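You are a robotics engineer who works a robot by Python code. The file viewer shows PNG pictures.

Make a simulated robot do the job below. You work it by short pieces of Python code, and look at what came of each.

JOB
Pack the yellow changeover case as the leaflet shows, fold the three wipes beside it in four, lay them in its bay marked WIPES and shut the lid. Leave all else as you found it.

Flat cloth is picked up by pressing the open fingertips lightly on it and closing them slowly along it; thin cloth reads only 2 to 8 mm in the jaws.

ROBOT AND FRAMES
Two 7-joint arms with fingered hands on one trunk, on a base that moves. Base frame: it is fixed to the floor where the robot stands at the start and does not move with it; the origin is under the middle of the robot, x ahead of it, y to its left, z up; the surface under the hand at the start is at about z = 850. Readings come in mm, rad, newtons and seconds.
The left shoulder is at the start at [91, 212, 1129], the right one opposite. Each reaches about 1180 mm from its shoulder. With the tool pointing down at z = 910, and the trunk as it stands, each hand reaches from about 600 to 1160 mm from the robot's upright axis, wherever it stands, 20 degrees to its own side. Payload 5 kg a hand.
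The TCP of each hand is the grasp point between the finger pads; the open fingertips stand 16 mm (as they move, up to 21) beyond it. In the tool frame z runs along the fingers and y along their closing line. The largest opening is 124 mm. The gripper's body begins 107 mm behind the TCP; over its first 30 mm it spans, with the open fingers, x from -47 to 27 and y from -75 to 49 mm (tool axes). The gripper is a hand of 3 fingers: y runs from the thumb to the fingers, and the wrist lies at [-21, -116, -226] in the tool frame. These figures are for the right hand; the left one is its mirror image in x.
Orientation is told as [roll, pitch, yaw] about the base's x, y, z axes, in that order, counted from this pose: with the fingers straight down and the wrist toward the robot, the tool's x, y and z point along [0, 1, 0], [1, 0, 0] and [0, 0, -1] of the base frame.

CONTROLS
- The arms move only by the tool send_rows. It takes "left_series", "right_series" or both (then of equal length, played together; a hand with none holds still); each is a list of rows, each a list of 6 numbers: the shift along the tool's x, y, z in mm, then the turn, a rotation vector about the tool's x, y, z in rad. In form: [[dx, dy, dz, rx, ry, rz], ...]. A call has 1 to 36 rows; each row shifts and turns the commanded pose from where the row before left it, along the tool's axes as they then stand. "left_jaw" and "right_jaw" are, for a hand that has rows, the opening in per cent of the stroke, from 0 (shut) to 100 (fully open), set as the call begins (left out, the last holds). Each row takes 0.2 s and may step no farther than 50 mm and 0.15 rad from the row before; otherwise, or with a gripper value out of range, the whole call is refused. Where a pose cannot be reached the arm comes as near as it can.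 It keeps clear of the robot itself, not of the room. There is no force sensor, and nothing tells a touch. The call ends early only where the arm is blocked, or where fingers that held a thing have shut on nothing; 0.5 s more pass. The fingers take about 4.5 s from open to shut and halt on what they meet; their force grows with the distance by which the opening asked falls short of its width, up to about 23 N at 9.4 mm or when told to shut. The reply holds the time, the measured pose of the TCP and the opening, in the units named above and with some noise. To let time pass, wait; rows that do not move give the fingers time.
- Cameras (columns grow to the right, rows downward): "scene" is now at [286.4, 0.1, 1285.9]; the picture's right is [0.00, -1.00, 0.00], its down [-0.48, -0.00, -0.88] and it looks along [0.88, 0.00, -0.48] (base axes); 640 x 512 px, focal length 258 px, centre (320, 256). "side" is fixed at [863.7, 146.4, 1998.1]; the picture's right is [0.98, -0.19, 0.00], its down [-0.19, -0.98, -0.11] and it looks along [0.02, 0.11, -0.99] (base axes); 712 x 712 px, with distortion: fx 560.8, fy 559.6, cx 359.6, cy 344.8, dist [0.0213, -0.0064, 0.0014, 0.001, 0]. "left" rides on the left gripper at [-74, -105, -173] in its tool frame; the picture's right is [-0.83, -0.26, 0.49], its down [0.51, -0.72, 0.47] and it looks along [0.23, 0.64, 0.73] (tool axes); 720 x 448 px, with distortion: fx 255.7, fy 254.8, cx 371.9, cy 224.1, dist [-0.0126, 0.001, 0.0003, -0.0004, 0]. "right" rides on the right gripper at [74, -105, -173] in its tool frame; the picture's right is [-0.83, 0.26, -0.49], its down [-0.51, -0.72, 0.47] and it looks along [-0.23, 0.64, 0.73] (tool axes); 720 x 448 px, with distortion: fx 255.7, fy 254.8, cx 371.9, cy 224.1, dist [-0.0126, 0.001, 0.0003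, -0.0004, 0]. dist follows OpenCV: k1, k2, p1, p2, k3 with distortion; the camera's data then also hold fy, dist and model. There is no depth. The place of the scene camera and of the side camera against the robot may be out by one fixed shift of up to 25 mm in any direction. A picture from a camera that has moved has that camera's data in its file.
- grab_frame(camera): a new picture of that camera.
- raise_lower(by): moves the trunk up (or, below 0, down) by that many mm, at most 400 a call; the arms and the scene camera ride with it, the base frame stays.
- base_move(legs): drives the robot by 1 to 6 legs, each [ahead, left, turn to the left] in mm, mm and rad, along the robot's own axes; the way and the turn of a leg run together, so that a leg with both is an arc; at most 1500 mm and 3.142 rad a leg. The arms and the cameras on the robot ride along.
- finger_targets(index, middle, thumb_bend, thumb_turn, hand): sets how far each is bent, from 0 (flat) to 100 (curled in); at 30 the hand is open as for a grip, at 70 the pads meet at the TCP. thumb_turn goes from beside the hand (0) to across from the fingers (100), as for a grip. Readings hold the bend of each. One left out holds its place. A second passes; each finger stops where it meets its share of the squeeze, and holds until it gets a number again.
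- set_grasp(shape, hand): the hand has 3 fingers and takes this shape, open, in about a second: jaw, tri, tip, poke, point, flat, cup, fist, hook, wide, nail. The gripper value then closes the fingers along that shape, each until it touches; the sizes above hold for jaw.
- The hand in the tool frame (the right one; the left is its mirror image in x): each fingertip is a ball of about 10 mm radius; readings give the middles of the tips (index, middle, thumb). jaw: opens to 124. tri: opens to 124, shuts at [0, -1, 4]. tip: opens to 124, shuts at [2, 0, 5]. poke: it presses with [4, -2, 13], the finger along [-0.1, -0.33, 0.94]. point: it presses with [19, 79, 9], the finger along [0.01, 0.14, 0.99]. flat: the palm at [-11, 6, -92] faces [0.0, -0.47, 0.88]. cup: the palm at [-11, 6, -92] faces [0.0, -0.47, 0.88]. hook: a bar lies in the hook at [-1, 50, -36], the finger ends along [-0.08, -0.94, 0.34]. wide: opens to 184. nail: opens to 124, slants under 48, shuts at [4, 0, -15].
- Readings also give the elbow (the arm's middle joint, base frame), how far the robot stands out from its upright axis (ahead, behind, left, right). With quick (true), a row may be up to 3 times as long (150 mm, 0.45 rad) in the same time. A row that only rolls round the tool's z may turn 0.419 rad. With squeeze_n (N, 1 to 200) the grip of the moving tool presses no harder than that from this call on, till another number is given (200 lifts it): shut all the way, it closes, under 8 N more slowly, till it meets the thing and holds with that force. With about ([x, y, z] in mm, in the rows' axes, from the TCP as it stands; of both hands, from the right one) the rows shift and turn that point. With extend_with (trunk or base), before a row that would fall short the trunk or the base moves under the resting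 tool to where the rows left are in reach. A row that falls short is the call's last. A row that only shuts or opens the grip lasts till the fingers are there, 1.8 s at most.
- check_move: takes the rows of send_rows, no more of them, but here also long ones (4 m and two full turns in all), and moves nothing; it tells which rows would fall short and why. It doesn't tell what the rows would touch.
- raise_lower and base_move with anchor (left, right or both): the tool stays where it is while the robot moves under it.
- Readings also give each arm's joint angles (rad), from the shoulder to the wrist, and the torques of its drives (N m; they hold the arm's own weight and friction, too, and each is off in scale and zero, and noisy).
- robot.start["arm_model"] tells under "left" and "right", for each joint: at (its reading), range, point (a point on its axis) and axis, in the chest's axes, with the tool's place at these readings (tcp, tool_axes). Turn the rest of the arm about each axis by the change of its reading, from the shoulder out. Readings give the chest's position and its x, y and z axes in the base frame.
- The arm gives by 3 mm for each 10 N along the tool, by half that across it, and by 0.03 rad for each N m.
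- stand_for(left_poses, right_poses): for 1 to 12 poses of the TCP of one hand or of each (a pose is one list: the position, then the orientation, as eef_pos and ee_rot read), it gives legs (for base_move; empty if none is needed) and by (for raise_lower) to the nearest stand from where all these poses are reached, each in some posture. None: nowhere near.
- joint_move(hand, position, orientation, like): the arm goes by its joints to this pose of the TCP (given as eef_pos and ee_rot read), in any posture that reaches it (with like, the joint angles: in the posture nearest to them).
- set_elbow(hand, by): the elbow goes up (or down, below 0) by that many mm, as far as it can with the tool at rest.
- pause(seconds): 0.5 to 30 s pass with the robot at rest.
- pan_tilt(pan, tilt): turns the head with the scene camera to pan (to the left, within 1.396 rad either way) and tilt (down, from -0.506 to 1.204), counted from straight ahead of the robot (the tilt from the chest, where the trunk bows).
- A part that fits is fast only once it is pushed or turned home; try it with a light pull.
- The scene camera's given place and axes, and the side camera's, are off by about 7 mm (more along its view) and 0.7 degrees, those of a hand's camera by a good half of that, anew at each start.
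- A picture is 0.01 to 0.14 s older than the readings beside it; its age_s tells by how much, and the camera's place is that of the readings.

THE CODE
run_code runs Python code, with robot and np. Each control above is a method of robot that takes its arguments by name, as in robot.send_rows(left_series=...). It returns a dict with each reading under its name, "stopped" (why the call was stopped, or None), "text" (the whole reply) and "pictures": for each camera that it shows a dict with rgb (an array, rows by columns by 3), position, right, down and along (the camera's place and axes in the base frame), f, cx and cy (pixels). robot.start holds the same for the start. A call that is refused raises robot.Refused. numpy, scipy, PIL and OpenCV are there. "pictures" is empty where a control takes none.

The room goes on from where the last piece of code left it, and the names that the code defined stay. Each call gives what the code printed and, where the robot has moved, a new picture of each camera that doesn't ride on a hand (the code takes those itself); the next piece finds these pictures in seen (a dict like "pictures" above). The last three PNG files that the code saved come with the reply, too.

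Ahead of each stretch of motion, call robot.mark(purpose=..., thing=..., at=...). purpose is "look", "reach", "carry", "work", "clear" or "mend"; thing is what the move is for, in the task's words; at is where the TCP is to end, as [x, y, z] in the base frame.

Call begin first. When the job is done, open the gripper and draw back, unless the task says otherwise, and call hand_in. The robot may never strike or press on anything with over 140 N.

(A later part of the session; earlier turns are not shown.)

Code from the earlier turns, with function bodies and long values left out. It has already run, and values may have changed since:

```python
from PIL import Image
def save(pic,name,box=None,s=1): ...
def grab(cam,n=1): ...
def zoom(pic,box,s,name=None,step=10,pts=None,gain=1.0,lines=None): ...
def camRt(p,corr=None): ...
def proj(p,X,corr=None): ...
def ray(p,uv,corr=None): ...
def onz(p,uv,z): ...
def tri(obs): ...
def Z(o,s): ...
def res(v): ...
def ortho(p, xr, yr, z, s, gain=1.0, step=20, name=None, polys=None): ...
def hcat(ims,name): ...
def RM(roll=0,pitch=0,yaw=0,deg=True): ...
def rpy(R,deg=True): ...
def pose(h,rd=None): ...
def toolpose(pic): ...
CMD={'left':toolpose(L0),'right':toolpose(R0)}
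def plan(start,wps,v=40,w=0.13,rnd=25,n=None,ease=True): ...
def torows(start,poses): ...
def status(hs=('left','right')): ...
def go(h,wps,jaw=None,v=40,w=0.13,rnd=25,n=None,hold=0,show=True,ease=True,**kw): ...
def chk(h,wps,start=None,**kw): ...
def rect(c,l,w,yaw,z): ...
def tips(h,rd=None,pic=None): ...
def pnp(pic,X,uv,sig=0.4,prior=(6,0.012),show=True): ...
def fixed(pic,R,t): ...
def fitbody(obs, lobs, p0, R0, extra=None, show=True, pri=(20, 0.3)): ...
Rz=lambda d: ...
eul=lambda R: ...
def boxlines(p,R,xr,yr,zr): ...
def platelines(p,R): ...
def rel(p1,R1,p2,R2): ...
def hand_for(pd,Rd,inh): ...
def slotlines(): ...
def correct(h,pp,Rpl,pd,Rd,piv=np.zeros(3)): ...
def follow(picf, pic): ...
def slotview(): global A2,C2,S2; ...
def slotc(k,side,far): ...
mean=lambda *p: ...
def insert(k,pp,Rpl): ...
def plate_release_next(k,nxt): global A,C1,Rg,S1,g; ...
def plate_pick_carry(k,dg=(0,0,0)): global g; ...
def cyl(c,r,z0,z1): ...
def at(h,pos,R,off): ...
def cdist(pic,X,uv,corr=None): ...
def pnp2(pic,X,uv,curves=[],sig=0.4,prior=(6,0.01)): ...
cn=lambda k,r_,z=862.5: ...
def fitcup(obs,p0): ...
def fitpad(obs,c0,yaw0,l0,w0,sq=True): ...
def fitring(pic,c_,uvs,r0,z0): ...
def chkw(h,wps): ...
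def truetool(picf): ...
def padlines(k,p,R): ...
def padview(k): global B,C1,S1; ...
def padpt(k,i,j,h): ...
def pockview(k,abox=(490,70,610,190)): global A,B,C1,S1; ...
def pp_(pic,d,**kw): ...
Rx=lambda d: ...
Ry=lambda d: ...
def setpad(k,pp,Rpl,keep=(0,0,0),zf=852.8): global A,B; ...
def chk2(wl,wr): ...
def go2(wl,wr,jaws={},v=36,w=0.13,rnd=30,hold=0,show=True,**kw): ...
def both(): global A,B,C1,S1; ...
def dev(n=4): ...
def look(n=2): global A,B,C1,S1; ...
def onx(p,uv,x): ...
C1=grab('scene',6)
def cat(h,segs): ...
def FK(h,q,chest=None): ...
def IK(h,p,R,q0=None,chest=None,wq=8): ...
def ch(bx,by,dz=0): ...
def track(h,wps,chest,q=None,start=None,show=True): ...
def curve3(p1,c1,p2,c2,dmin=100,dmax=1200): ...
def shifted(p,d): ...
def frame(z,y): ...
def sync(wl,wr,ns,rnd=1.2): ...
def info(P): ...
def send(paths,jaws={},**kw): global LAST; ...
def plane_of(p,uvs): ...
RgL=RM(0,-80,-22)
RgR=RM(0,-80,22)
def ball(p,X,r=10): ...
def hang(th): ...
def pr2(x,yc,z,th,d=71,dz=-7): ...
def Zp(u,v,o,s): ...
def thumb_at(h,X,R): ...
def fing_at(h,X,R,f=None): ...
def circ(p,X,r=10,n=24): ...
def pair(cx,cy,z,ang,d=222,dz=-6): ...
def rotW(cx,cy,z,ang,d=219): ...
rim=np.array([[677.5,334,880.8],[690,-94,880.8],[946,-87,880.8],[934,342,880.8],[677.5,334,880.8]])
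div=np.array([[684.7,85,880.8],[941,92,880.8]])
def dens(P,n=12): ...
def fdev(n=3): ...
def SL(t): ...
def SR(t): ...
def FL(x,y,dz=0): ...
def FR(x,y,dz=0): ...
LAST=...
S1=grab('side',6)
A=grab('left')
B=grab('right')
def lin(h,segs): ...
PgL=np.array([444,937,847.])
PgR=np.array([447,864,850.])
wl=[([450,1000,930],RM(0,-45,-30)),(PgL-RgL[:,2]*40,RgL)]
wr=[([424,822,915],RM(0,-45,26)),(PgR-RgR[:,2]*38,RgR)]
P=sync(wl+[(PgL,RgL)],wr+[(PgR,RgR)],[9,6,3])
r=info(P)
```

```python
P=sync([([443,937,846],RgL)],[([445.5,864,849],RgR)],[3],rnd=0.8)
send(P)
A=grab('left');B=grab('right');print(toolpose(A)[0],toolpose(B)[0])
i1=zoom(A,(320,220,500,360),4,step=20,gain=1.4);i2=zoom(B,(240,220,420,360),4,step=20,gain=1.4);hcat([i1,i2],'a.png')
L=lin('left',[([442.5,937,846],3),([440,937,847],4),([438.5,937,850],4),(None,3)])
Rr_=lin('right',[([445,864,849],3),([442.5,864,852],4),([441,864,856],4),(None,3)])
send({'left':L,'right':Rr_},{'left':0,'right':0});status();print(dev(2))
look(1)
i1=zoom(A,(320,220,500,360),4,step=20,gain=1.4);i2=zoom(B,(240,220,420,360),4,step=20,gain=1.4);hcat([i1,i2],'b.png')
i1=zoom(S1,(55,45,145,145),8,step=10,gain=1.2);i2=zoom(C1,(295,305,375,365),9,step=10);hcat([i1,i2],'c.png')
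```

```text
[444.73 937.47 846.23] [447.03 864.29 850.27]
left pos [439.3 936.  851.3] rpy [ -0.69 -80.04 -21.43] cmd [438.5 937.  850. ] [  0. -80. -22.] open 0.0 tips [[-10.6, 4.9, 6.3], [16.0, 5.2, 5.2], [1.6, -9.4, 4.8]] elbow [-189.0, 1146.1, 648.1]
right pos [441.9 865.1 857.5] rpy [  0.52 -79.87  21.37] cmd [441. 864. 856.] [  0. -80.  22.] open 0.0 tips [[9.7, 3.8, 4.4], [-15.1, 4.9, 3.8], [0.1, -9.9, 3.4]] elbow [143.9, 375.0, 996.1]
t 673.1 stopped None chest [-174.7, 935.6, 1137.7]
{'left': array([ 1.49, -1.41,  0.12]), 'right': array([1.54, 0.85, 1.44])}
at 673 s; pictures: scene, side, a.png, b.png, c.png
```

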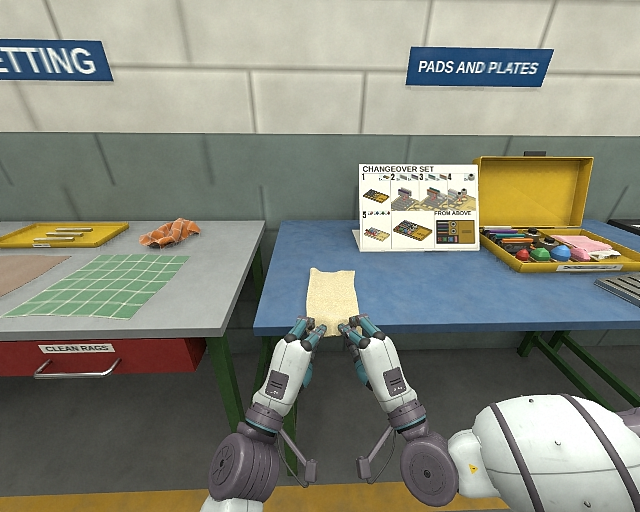

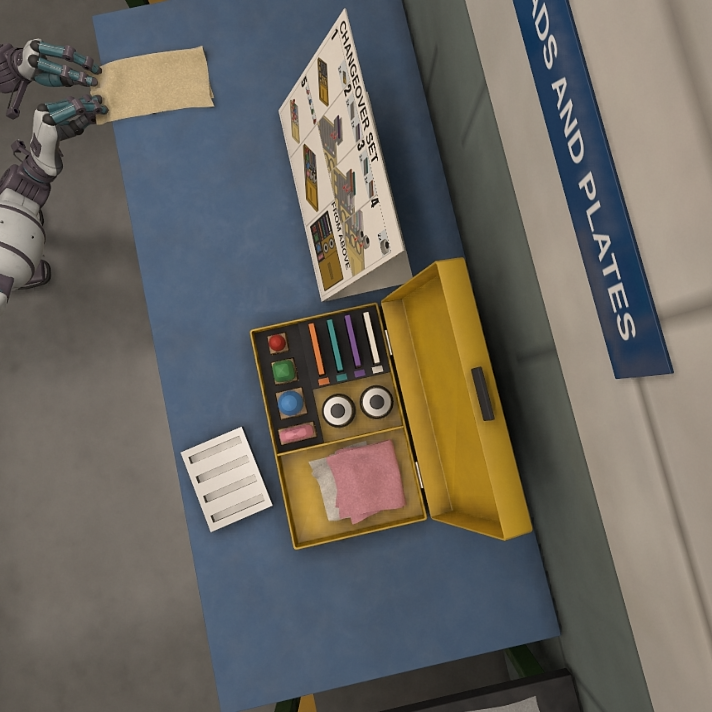

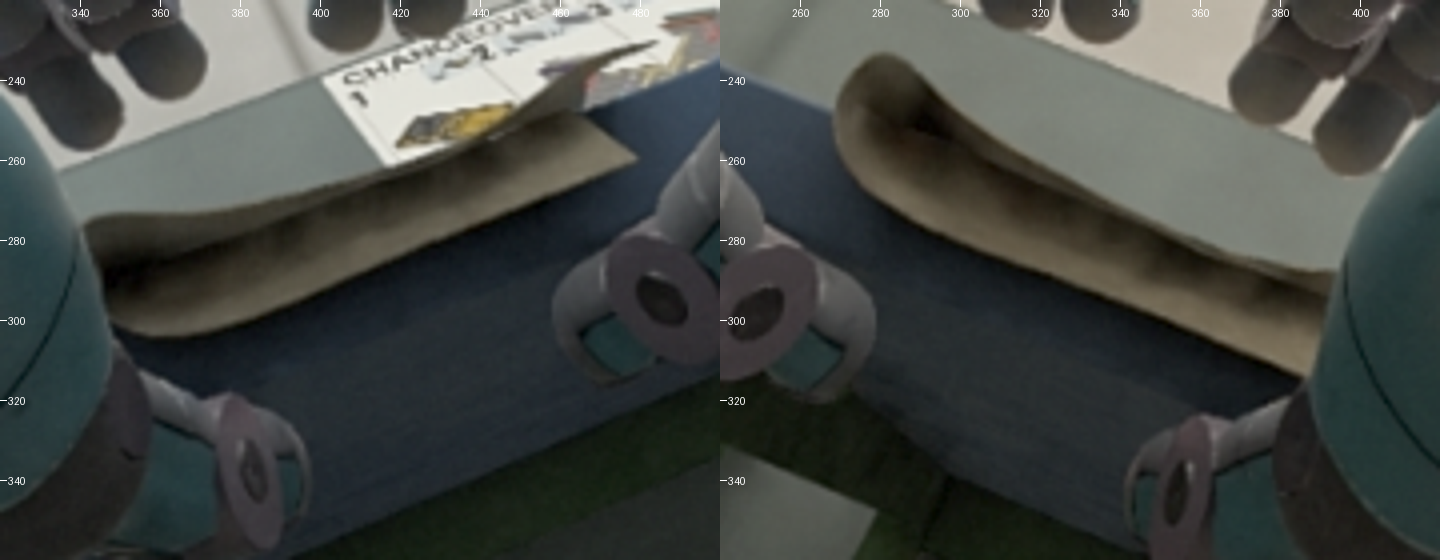

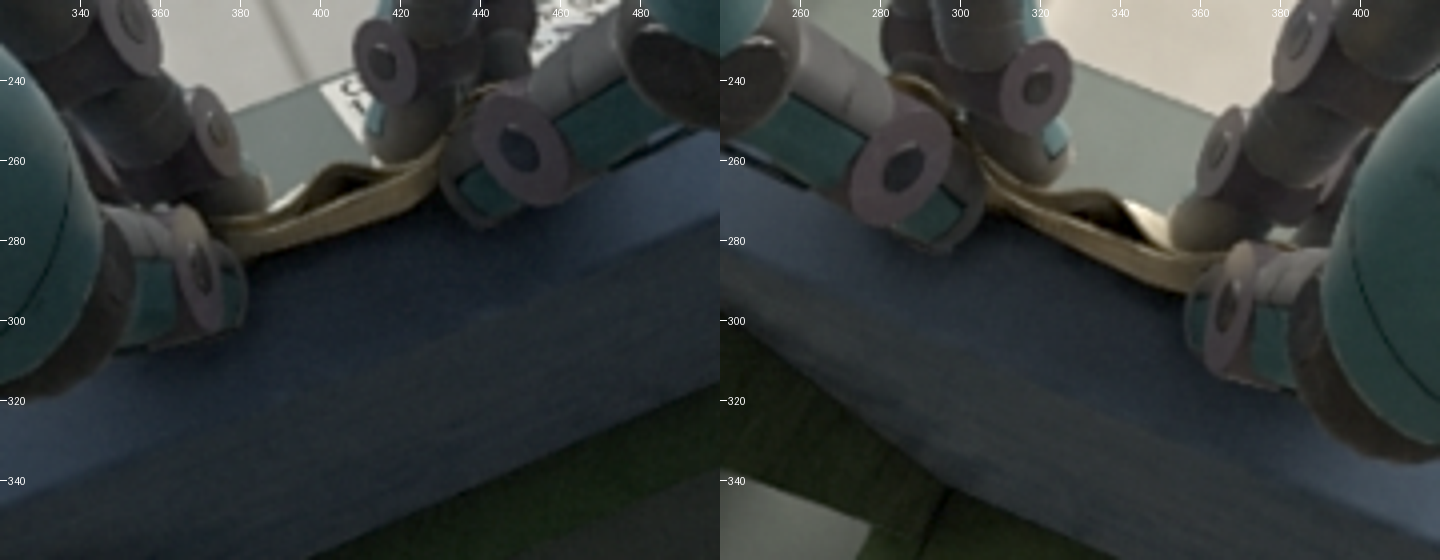

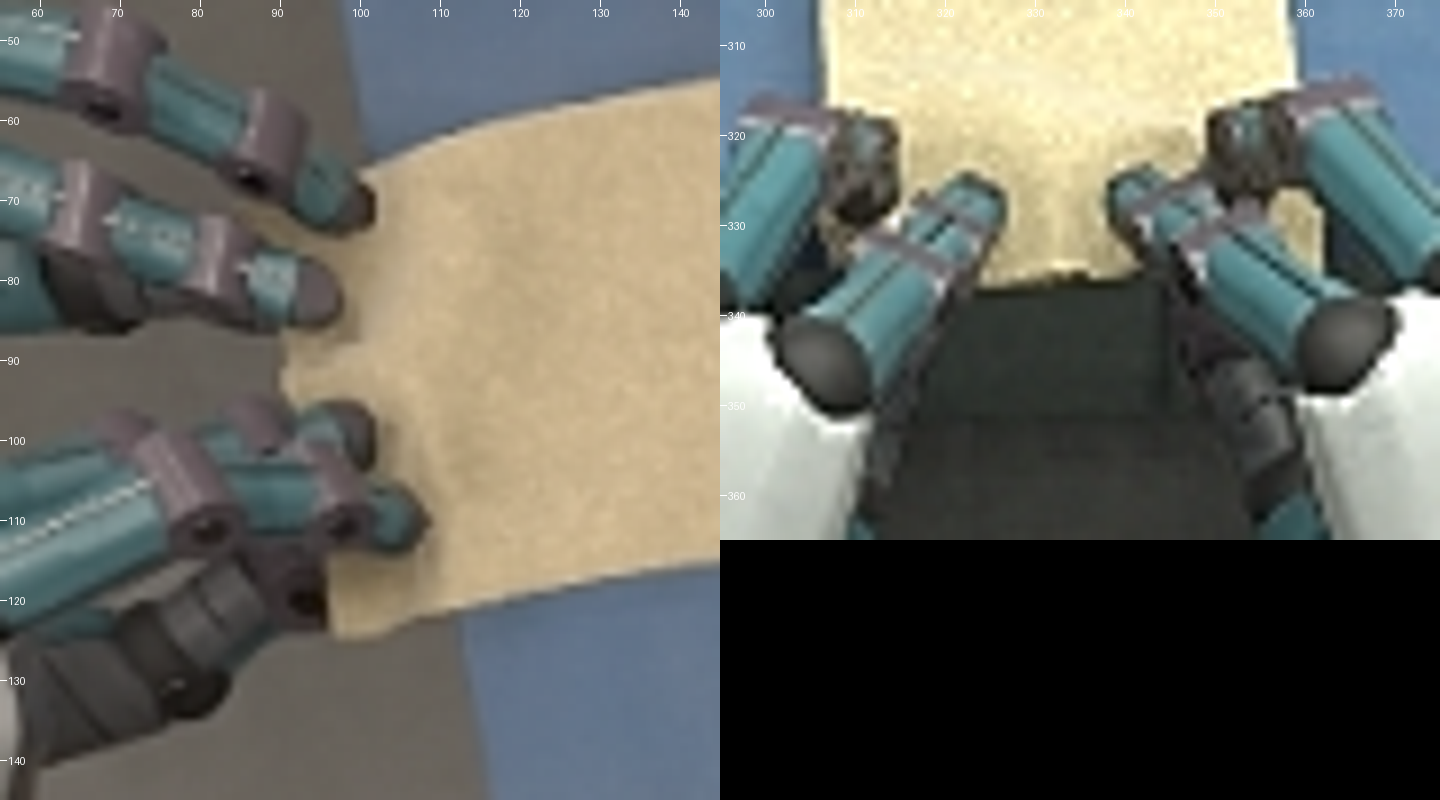

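```python
robot.mark(purpose='carry',thing='beige wipe',at=[565,925,1200])
Q=[pr2(439,900.5,888,6,d=73,dz=-6),pr2(505,908,1000,45,d=72,dz=-6),pr2(565,922,1200,70,d=72,dz=-3)]
P=sync([a for a,b in Q],[b for a,b in Q],[3,6,7]);r=info(P)
if 'every row' in r['text']:
    send(P);status()
    up=LAST['right_elbow'][2]-40-LAST['left_elbow'][2];print(up)
    if up>60:
        LAST=robot.set_elbow(hand='left',by=float(up));status(['left'])
    look(1)
    hcat([Image.fromarray(A['rgb']),Image.fromarray(B['rgb'])],'a.png')
    zoom(C1,(260,120,400,320),4.5,'c.png',step=20)
```

```text
left 19 max step 30.3 mm 0.113 rad
right 19 max step 29.9 mm 0.113 rad
dist [73, 73, 73, 73, 73, 72, 72, 72, 72, 72, 72, 72, 72, 72, 72, 72, 72, 72, 72]
every row is in reach
left pos [ 565.2  957.9 1198.1] rpy [-21.08 -10.77  -4.01] cmd [ 565.  958. 1197.] [-20.99 -10.69  -3.8 ] open 0.0 tips [[-10.6, 4.9, 6.3], [16.0, 5.2, 5.2], [2.2, -9.3, 3.7]] elbow [286.1, 1295.8, 1019.2]
right pos [ 565.1  888.9 1201.1] rpy [ 20.97 -10.37   4.01] cmd [ 565.  886. 1200.] [ 20.99 -10.69   3.8 ] open 0.0 tips [[9.8, 5.1, 6.2], [-15.1, 4.9, 3.8], [0.2, -9.0, 3.4]] elbow [171.9, 420.9, 1296.9]
t 677.4 stopped None chest [-174.6, 935.5, 1137.9]
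237.70000000000005
left pos [ 565.5  958.2 1198. ] rpy [-21.2  -10.89  -3.61] cmd [ 565.  958. 1197.] [-20.99 -10.69  -3.8 ] open 0.0 tips [[-9.6, 6.3, 5.8], [16.0, 5.2, 5.2], [2.2, -9.3, 3.7]] elbow [202.1, 1437.0, 1257.9]
t 680.2 stopped None chest [-174.7, 935.4, 1139.2]
at 681 s; pictures: scene, side, a.png, c.png
```

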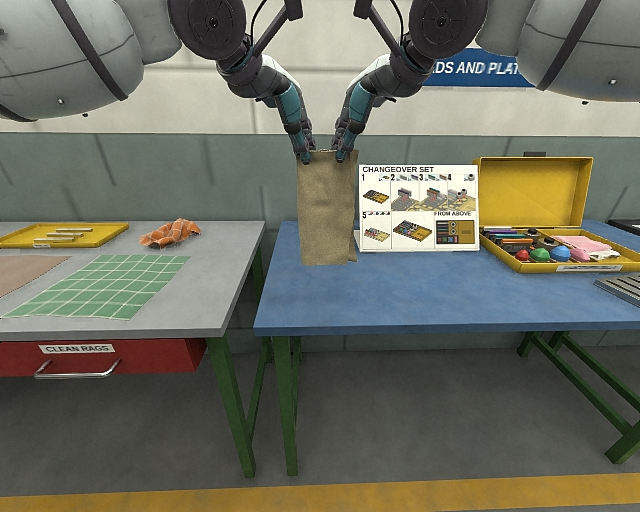

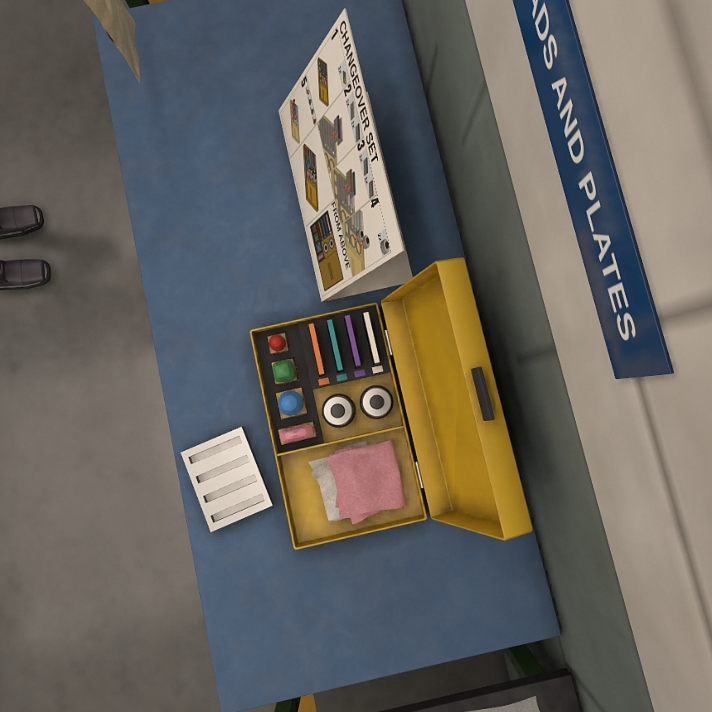

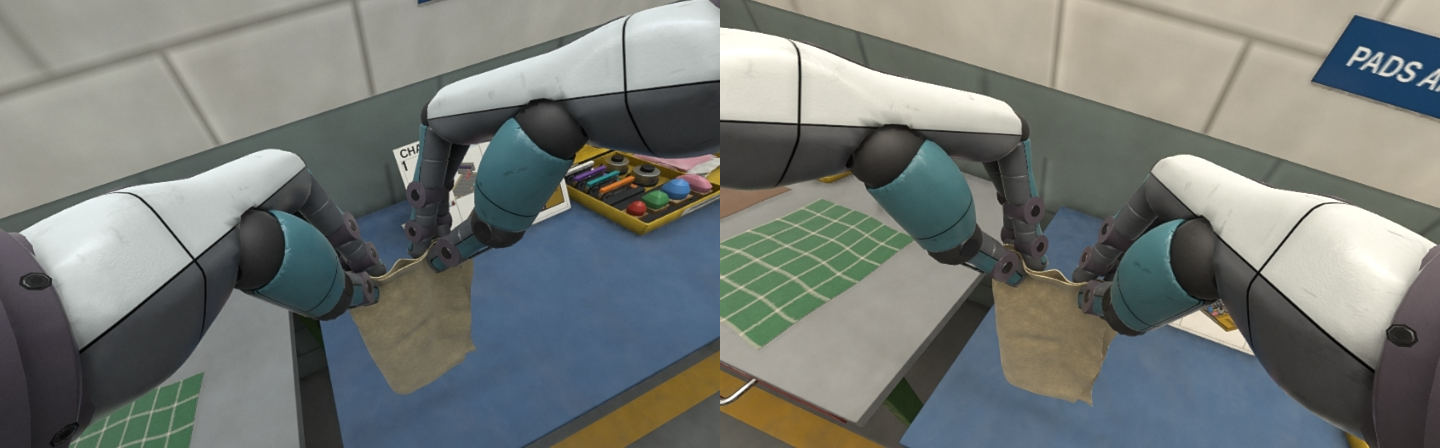

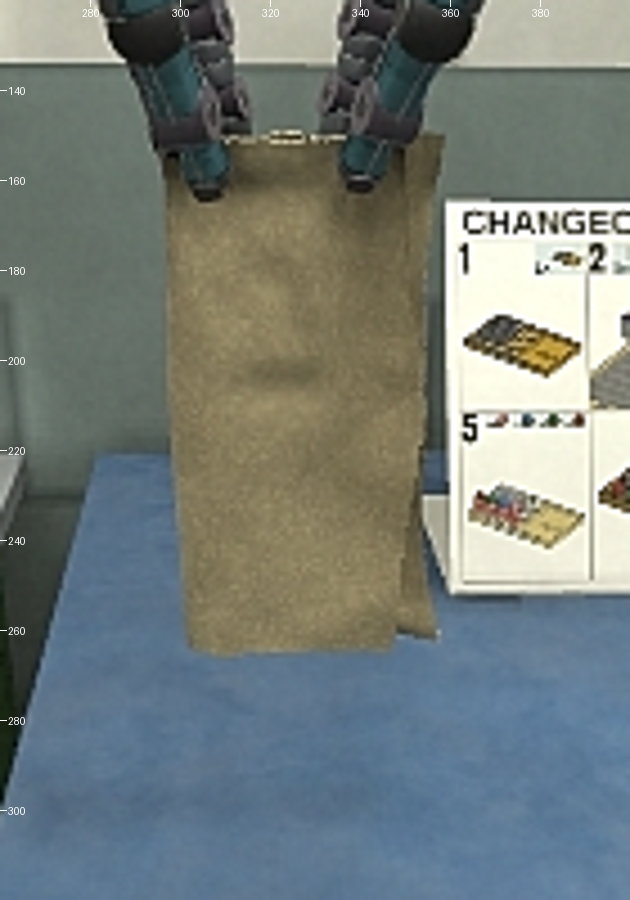

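```python
robot.mark(purpose='carry',thing='beige wipe',at=[730,8,1200])
LAST=robot.base_move(legs=[[165,-914,0.0]])
print(LAST['stopped'],LAST['robot x, y, heading'])
for h in ('left','right'): CMD[h]=toolpose(grab(h,3))
status()
look(3)
i1=zoom(A,(220,280,520,448),2.4,step=20,lines=[proj(A,dens(rim)),proj(A,dens(div))],gain=1.2)
i2=zoom(B,(110,270,410,448),2.4,step=20,lines=[proj(B,dens(rim)),proj(B,dens(div))],gain=1.2);hcat([i1,i2],'a.png')
zoom(C1,(175,225,385,320),6.5,'b.png',step=20,lines=[proj(C1,dens(rim)),proj(C1,dens(div))])
```

```text
None [-89.2, 5.6, -0.006]
left pos [ 724.4   27.7 1198.5] rpy [-21.2  -10.89  -3.67] cmd [ 724.57   27.27 1197.79] [-21.14 -10.94  -3.68] open 0.0 tips [[-10.7, 5.0, 5.7], [16.0, 5.2, 5.2], [2.2, -9.3, 3.7]] elbow [361.9, 506.0, 1258.1]
right pos [ 724.6  -42.1 1201.2] rpy [ 20.97 -10.49   3.9 ] cmd [ 724.92  -41.67 1200.76] [ 21.01 -10.5    3.93] open 0.0 tips [[9.8, 5.1, 6.2], [-15.1, 4.9, 3.8], [0.2, -9.0, 3.4]] elbow [331.0, -509.1, 1298.1]
t 689.4 stopped None chest [-15.8, 5.1, 1139.1]
at 690 s; pictures: scene, side, a.png, b.png
```

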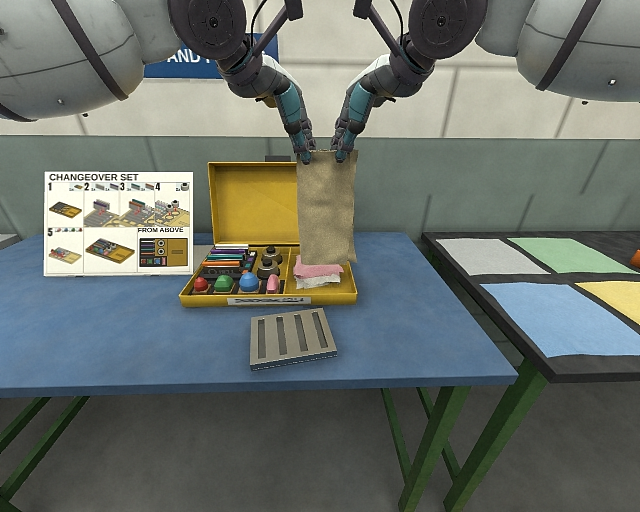

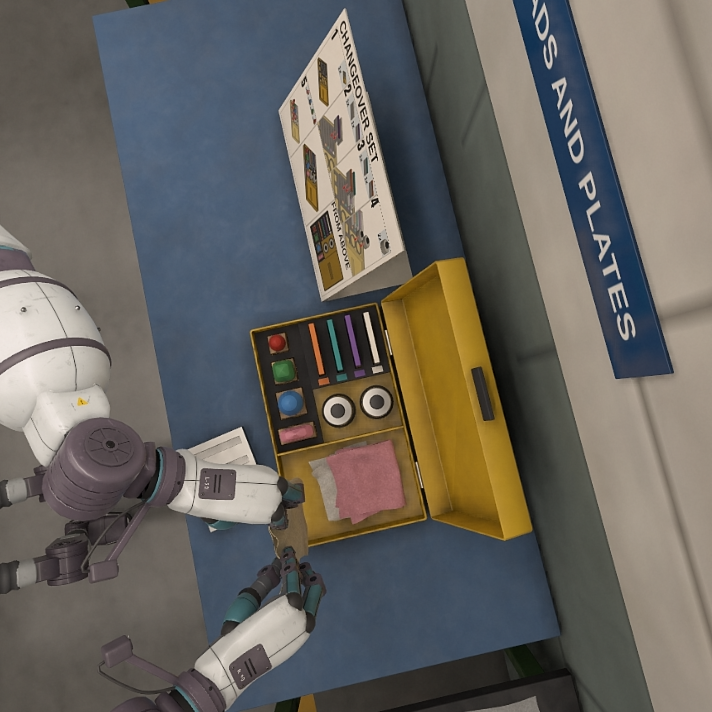

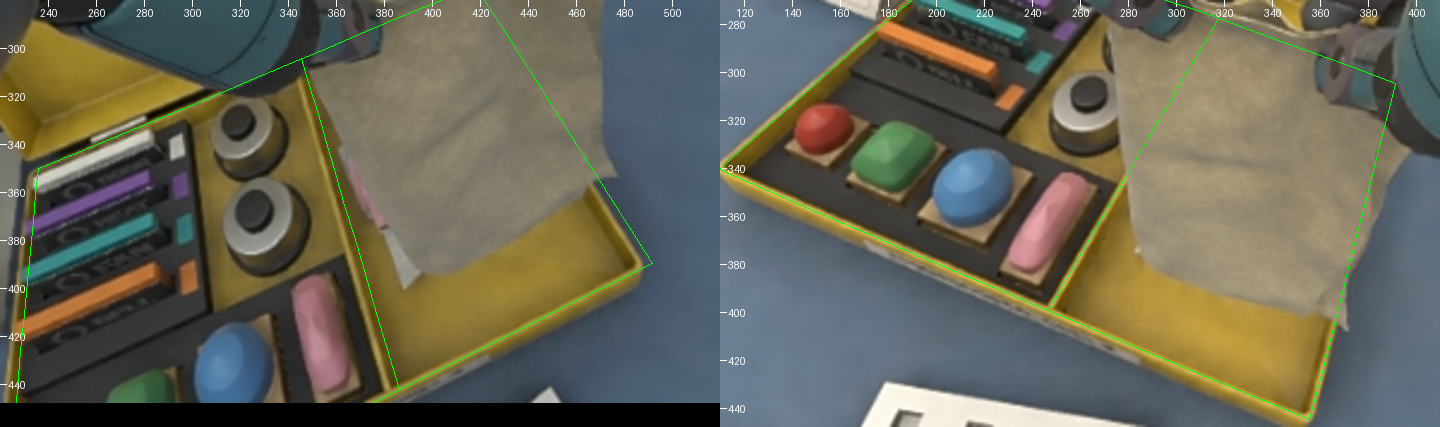

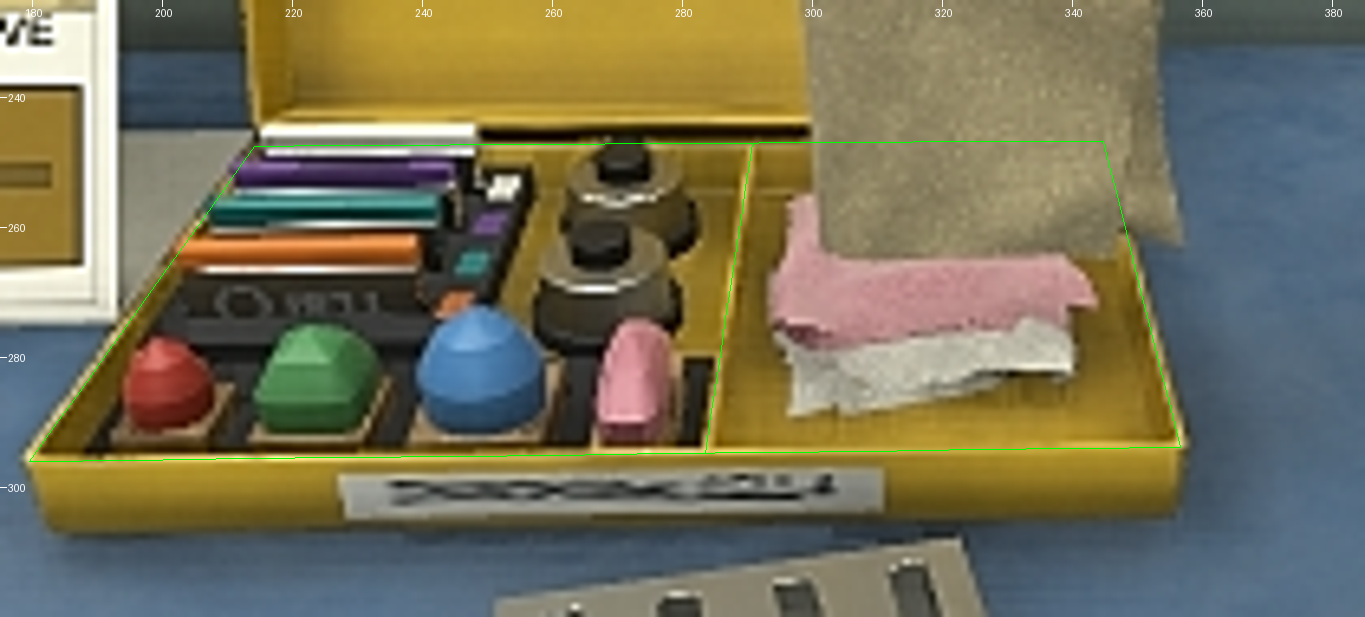

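```python
print('front layer right corner',tri([(C1,(347,264)),(A,(463,361)),(B,(355,400.5))]))
print('crease corner',tri([(C1,(302,264)),(A,(392,390)),(B,(283,373))]))
print('back layer right corner',tri([(C1,(357,262.5)),(A,(477,354)),(B,(372,408))]))
# pile heights from side + scene
zoom(S1,(295,425,425,545),8,'a.png',step=10,gain=1.2)
for nm,c,s in [('pink front-left',(295.5,275),(328.5,459.5)),('pink back-left',(296.5,255.3),(391.5,440)),('pink ear',(343.5,272),(353,524.5)),('white FL',(296.5,289),(309.5,462)),('white FR',(340,282.3),(330,521.5))]:
    print(nm,tri([(C1,c),(S1,s)]))
```

```text
front layer right corner [723.31 -66.97 943.21]
crease corner [721.57  45.51 944.28]
back layer right corner [722.69 -91.52 946.82]
pink front-left [781.75  59.28 875.6 ]
pink back-left [910.98  70.3  866.38]
pink ear [805.59 -73.44 870.88]
white FL [742.71  58.13 855.79]
white FR [762.34 -60.48 864.98]
at 690 s; pictures: a.png
```

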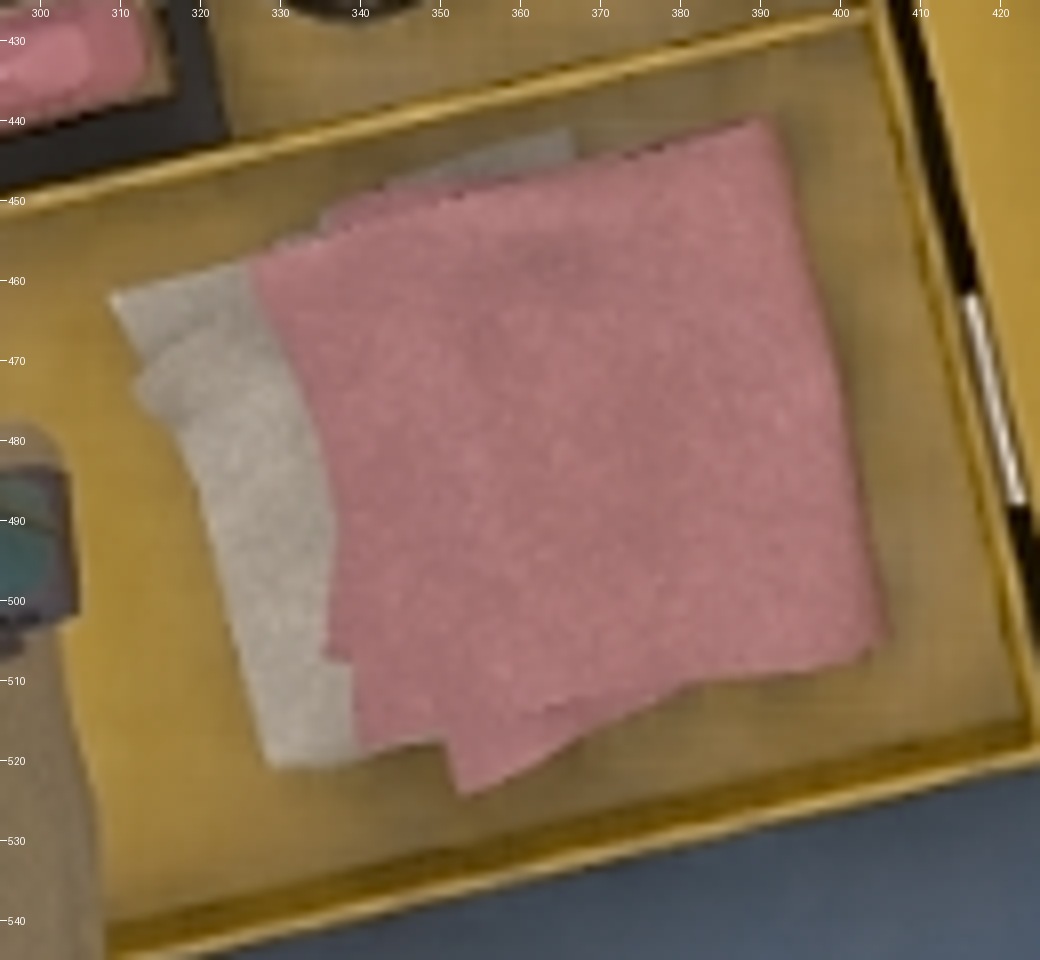

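```python
robot.mark(purpose='work',thing='beige wipe, second fold, into the WIPES bay',at=[858,11,1008])
Q=[pr2(727,13,1138,68,d=69.5,dz=-3),pr2(740,13,1112,68,d=69.5,dz=-3),pr2(858,11,1008,66,d=69.5,dz=-3)]
wl=[a for a,b in Q];wr=[b for a,b in Q]
P=sync(wl,wr,[4,2,8]);r=info(P);e=pr2(750,5,895,55,d=70,dz=-3);track('left',wl+[e[0]],None);track('right',wr+[e[1]],None)
if 'every row' in r['text']:
    send(P);status()
    look(2)
    i1=zoom(C1,(275,200,370,310),7.6,step=0);i2=ortho(S1,(680,960),(-110,120),860,3);hcat([i1,i2],'c.png')
    hcat([Image.fromarray(A['rgb']),Image.fromarray(B['rgb'])],'b.png')
```

```text
left 17 max step 19.7 mm 0.007 rad
right 17 max step 19.7 mm 0.009 rad
dist [69, 69, 69, 69, 69, 69, 69, 69, 69, 69, 69, 69, 69, 69, 69, 69, 69]
every row is in reach
left [ 727.   48. 1135.] err 0.0 q [2.43, 0.79, -1.52, 1.87, 1.19, -1.03, 1.25] elbow [ 351.  531. 1225.] wrist [ 577.  158. 1308.]
left [ 740.   48. 1109.] err 0.0 q [2.4, 0.79, -1.54, 1.85, 1.16, -0.99, 1.26] elbow [ 356.  529. 1213.] wrist [ 590.  158. 1282.]
left [ 858.   46. 1005.] err 0.0 q [2.25, 0.66, -1.6, 1.56, 1.06, -0.78, 1.16] elbow [ 401.  481. 1159.] wrist [ 702.  156. 1172.]
left [750.  40. 892.] err 0.0 q [1.96, 0.81, -1.54, 1.95, 0.37, -0.83, 1.57] elbow [ 351.  538. 1057.] wrist [ 565.  151. 1026.]
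right [ 727.  -22. 1138.] err 0.0 q [2.58, 0.75, -1.71, 1.86, 1.24, -0.93, 1.32] elbow [ 344. -507. 1274.] wrist [ 576. -132. 1311.]
right [ 740.  -22. 1112.] err 0.0 q [2.54, 0.74, -1.72, 1.84, 1.2, -0.9, 1.33] elbow [ 351. -505. 1262.] wrist [ 589. -132. 1285.]
right [ 858.  -24. 1008.] err 0.0 q [2.37, 0.62, -1.78, 1.55, 1.1, -0.69, 1.25] elbow [ 401. -458. 1205.] wrist [ 701. -134. 1175.]
right [750. -30. 895.] err 0.0 q [2.08, 0.8, -1.69, 1.95, 0.35, -0.8, 1.68] elbow [ 356. -526. 1095.] wrist [ 564. -141. 1029.]
left pos [ 857.7   45.6 1005.3] rpy [-20.68 -14.5   -3.67] cmd [ 858.     45.75 1005.  ] [-20.72 -14.68  -3.86] open 0.0 tips [[-10.7, 5.0, 5.7], [16.0, 5.2, 5.2], [2.2, -9.3, 3.7]] elbow [401.1, 481.1, 1159.0]
right pos [ 858.1  -24.  1008.4] rpy [ 20.63 -14.61   3.9 ] cmd [ 858.    -23.75 1008.  ] [ 20.72 -14.68   3.86] open 0.0 tips [[9.8, 5.1, 6.2], [-15.1, 4.9, 3.8], [0.2, -9.0, 3.4]] elbow [402.0, -459.1, 1202.9]
t 694.1 stopped None chest [-15.2, 5.0, 1137.6]
at 694 s; pictures: scene, side, c.png, b.png
```

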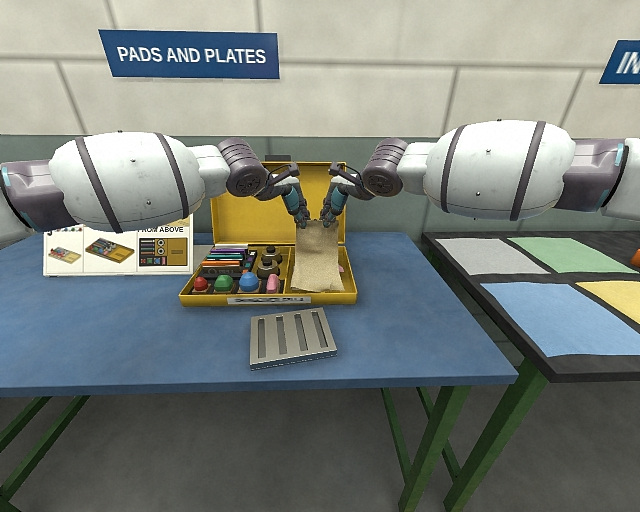

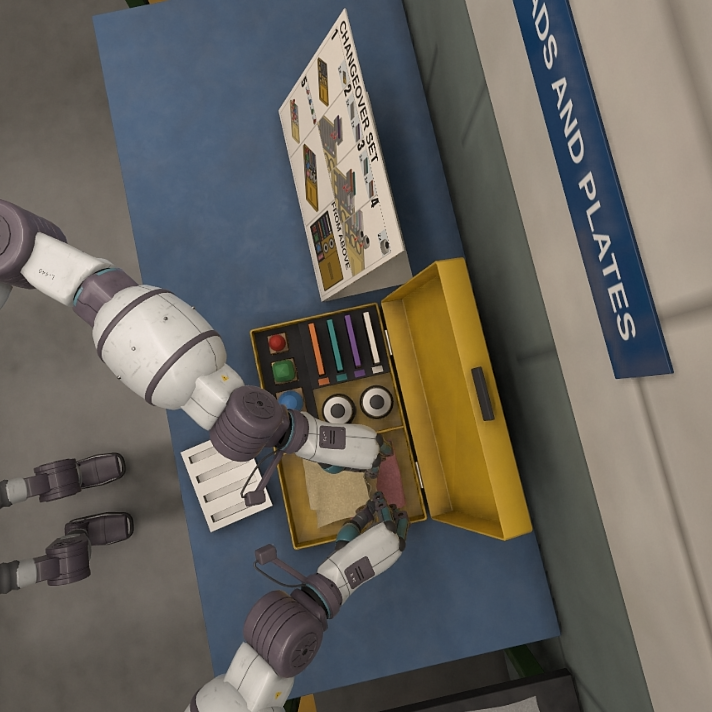

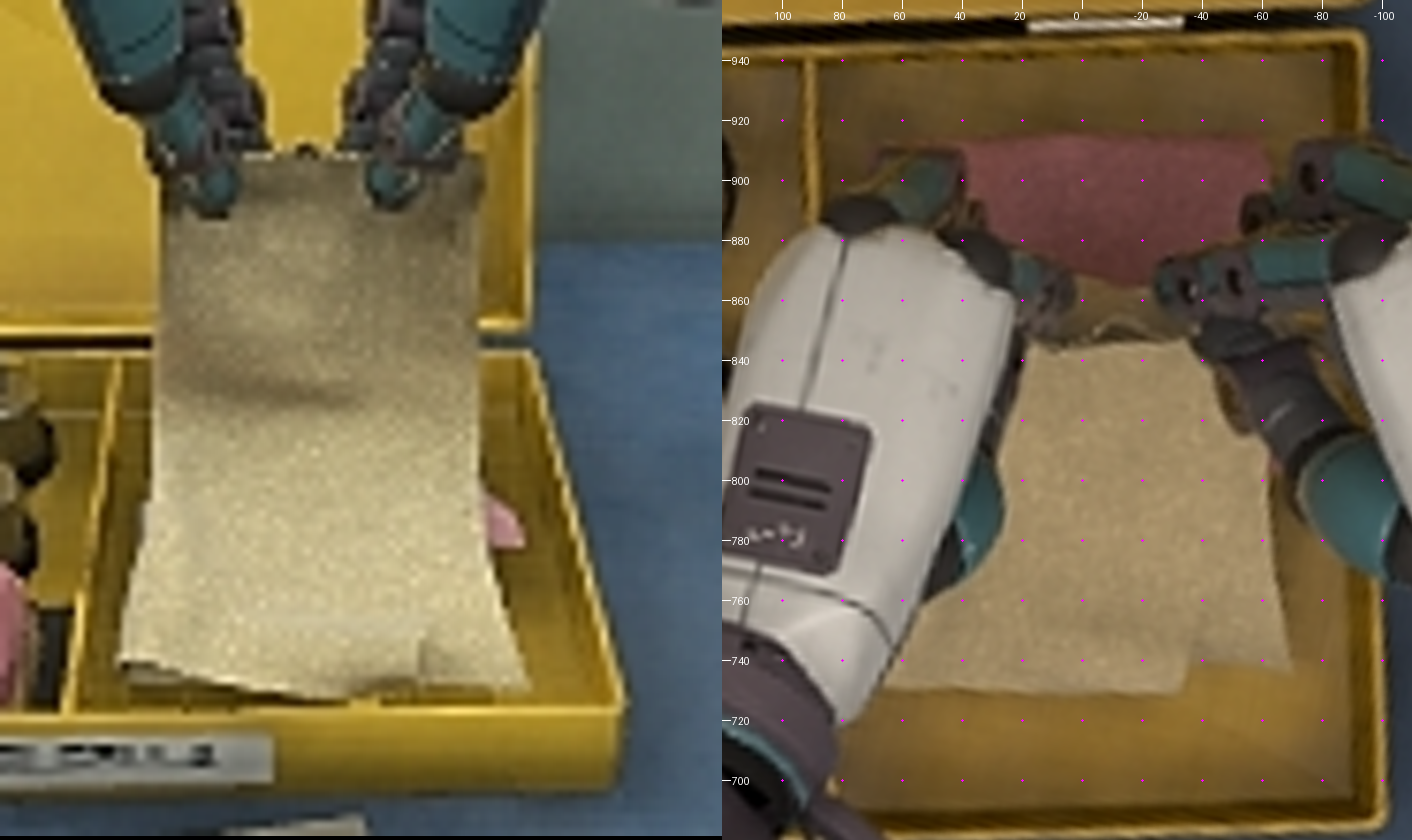

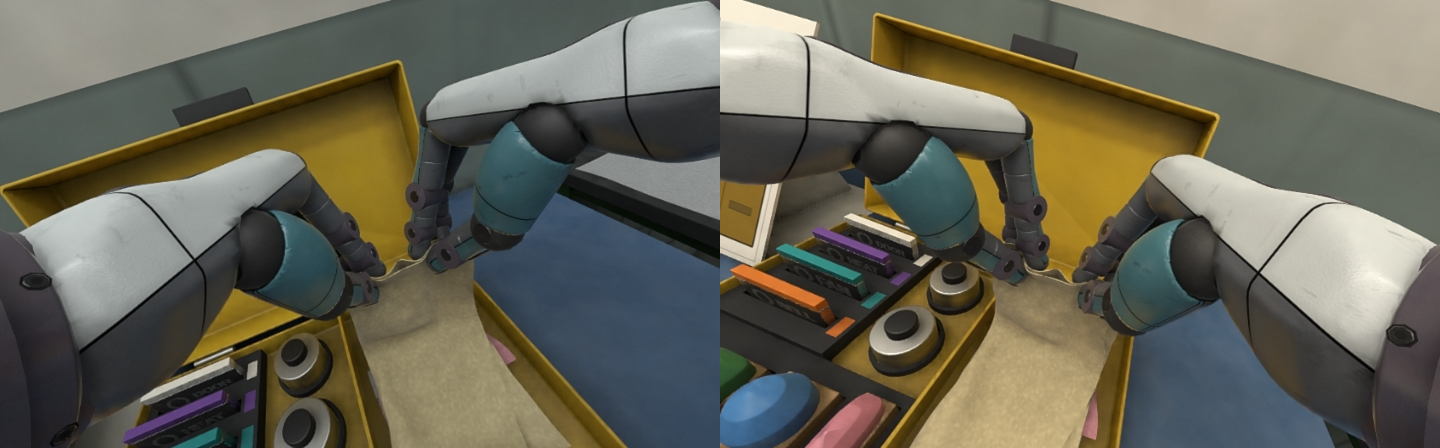

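```python
robot.mark(purpose='work',thing='beige wipe, second fold, into the WIPES bay',at=[757,9,898])
Q=[pr2(812,10,970,62,d=69.5,dz=-2),pr2(757,9,899,55,d=69.5,dz=0)]
wl=[a for a,b in Q];wr=[b for a,b in Q]
P=sync(wl,wr,[4,5]);r=info(P)
if 'every row' in r['text']:
    send(P);status();print(dev(2))
    look(2)
    hcat([zoom(A,(280,150,560,400),2.6,step=0),zoom(B,(180,150,460,400),2.6,step=0)],'a.png')
    i1=zoom(C1,(275,220,370,310),8,step=0);i2=ortho(S1,(680,960),(-110,120),875,3);hcat([i1,i2],'c.png')
```

```text
left 12 max step 16.7 mm 0.023 rad
right 12 max step 17.0 mm 0.023 rad
dist [69, 69, 69, 69, 69, 69, 69, 69, 69, 69, 69, 69]
every row is in reach
left pos [757.2  43.7 898.9] rpy [-19.88 -25.73  -4.01] cmd [757.    43.75 899.  ] [-19.9  -25.66  -4.14] open 0.0 tips [[-10.7, 5.0, 5.7], [16.0, 5.2, 5.2], [2.2, -9.3, 3.7]] elbow [353.0, 538.1, 1068.0]
right pos [756.6 -26.6 899.9] rpy [ 19.71 -25.78   4.01] cmd [757.   -25.75 899.  ] [ 19.9  -25.66   4.14] open 0.0 tips [[10.4, 5.0, 4.3], [-15.1, 4.9, 3.8], [0.2, -9.0, 3.4]] elbow [363.0, -520.3, 1107.8]
t 696.9 stopped None chest [-15.3, 4.8, 1139.3]
{'left': array([ 0.27,  0.09, -0.85]), 'right': array([-0.03, -0.67,  0.47])}
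at 697 s; pictures: scene, side, a.png, c.png
```

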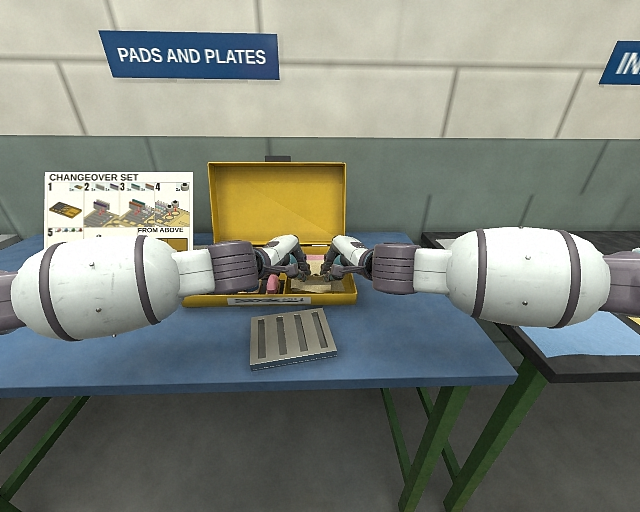

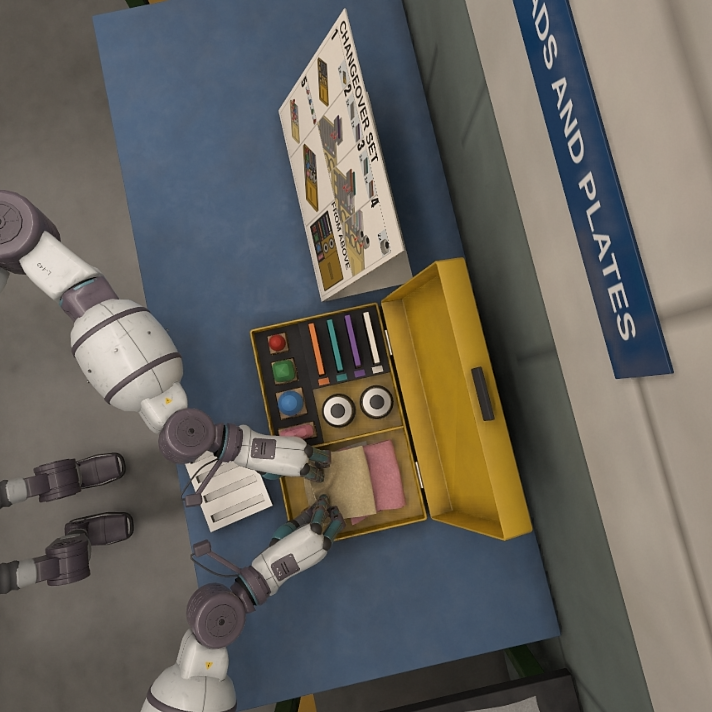

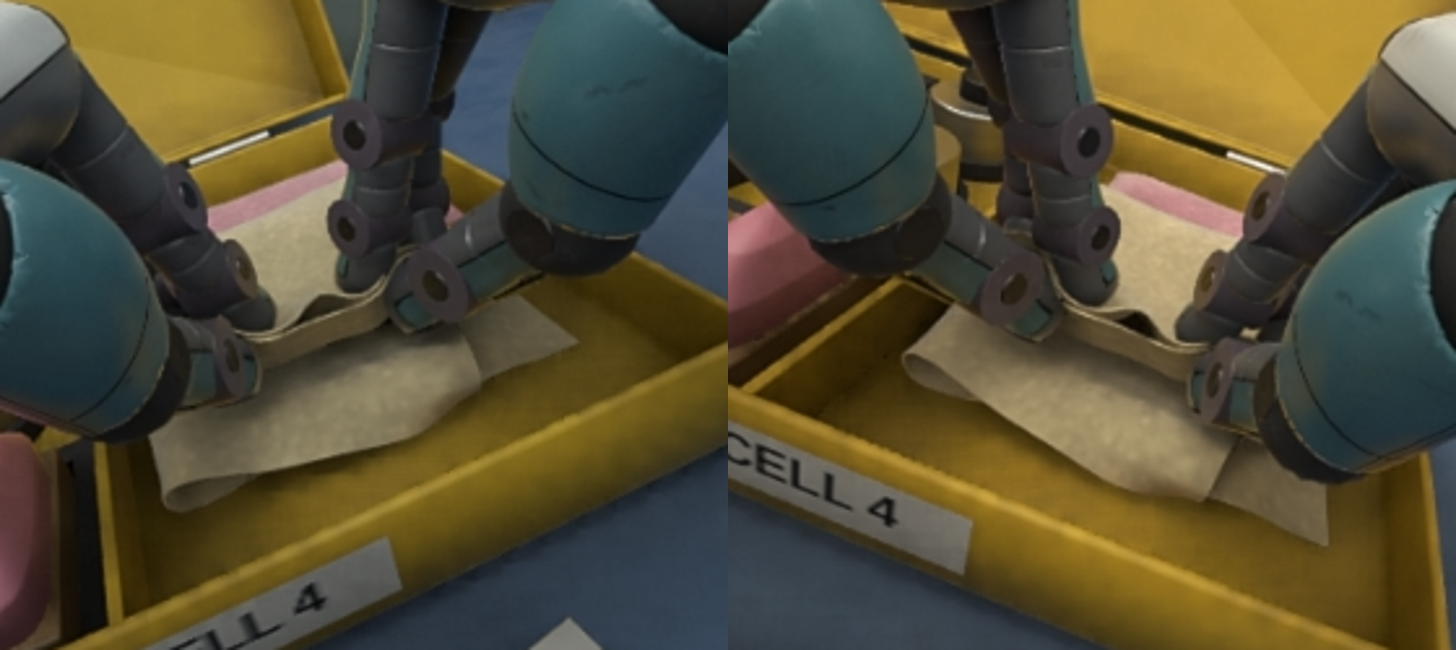

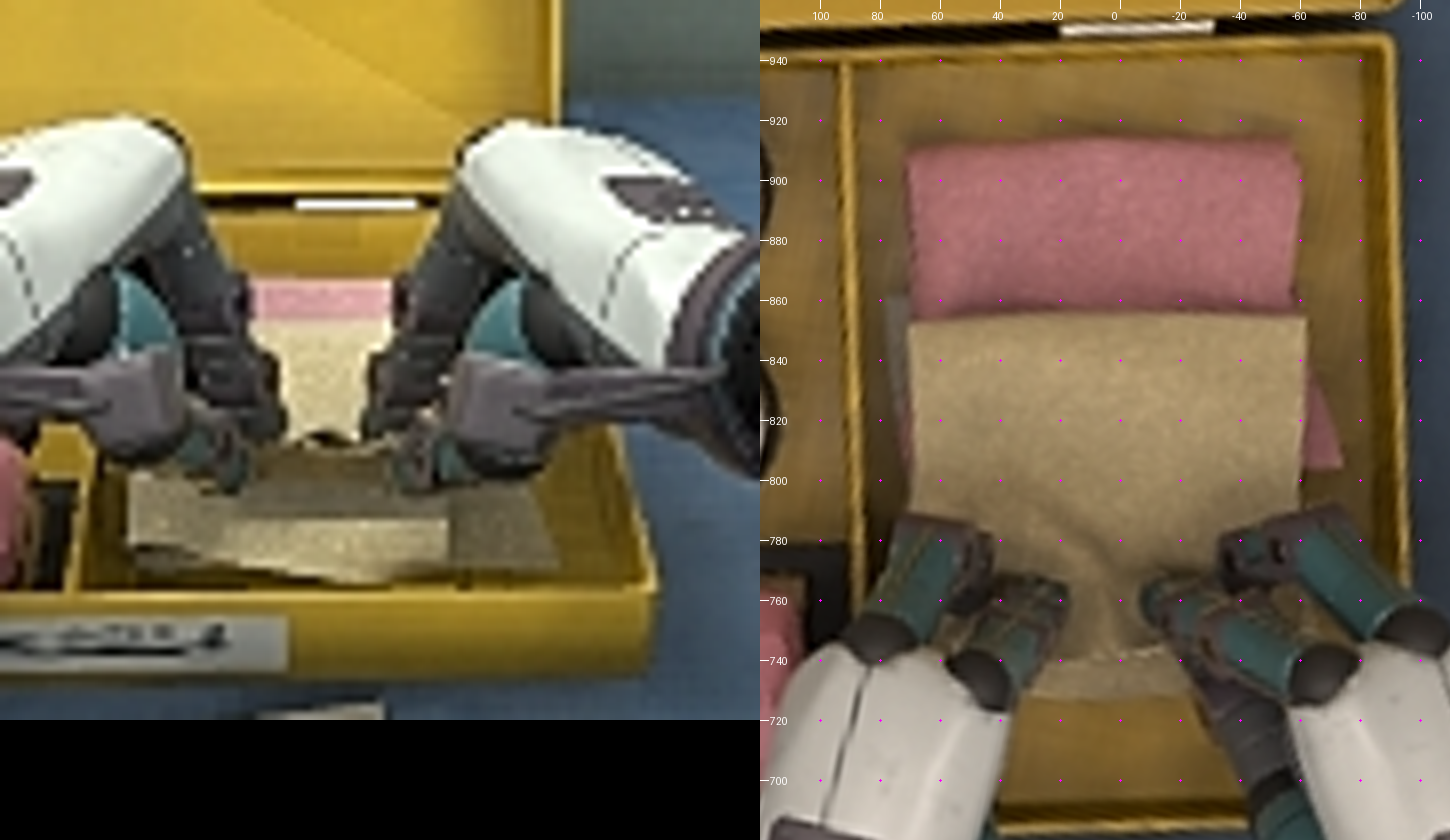

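```python
robot.mark(purpose='clear',thing='beige wipe',at=[690,10,1040])
a1,b1=pr2(734,9,908,55,d=72,dz=0);a2,b2=pr2(712,9,960,55,d=110,dz=0)
a3=([740,115,1110],RM(-6,-38,-2));b3=([640,-190,1060],RM(15,-35,8))
P=sync([a1,a2,a3],[b1,b2,b3],[3,3,6])
for h in P: P[h]=[CMD[h]]*4+P[h]
r=info(P)
if 'every row' in r['text']:
    send(P,{'left':20,'right':20});status()
    look(4)
    i1=zoom(C1,(275,220,370,310),8,step=0);i2=ortho(S1,(680,960),(-110,120),872,3);hcat([i1,i2],'c.png')
    hcat([Image.fromarray(A['rgb']),Image.fromarray(B['rgb'])],'a.png')
    i1=zoom(S1,(440,340,520,440),8,step=10,gain=1.4);i2=zoom(C1,(250,145,310,175),12,step=10,gain=1.2);hcat([i1,i2],'b.png')
```

```text
left 19 max step 25.5 mm 0.054 rad
right 19 max step 30.0 mm 0.029 rad
dist [69, 69, 69, 69, 69, 70, 71, 73, 80, 91, 105, 128, 159, 193, 227, 262, 296, 318, 324]
every row is in reach
left pos [ 740.   115.1 1110.4] rpy [ -6.02 -37.76  -2.01] cmd [ 740.  115. 1110.] [ -6. -38.  -2.] open 26.2 tips [[-7.4, 22.9, 4.4], [16.6, 22.4, 4.9], [-0.5, -23.9, 3.0]] elbow [327.0, 566.9, 1168.9]
right pos [ 639.4 -190.6 1060. ] rpy [ 15.07 -35.01   7.79] cmd [ 640. -190. 1060.] [ 15. -35.   8.] open 25.1 tips [[8.0, 22.2, 5.6], [-15.3, 21.2, 4.8], [0.5, -22.9, 3.9]] elbow [170.9, -653.9, 1159.2]
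t 701.7 stopped None chest [-16.1, 4.8, 1142.2]
at 702 s; pictures: scene, side, c.png, a.png, b.png
```

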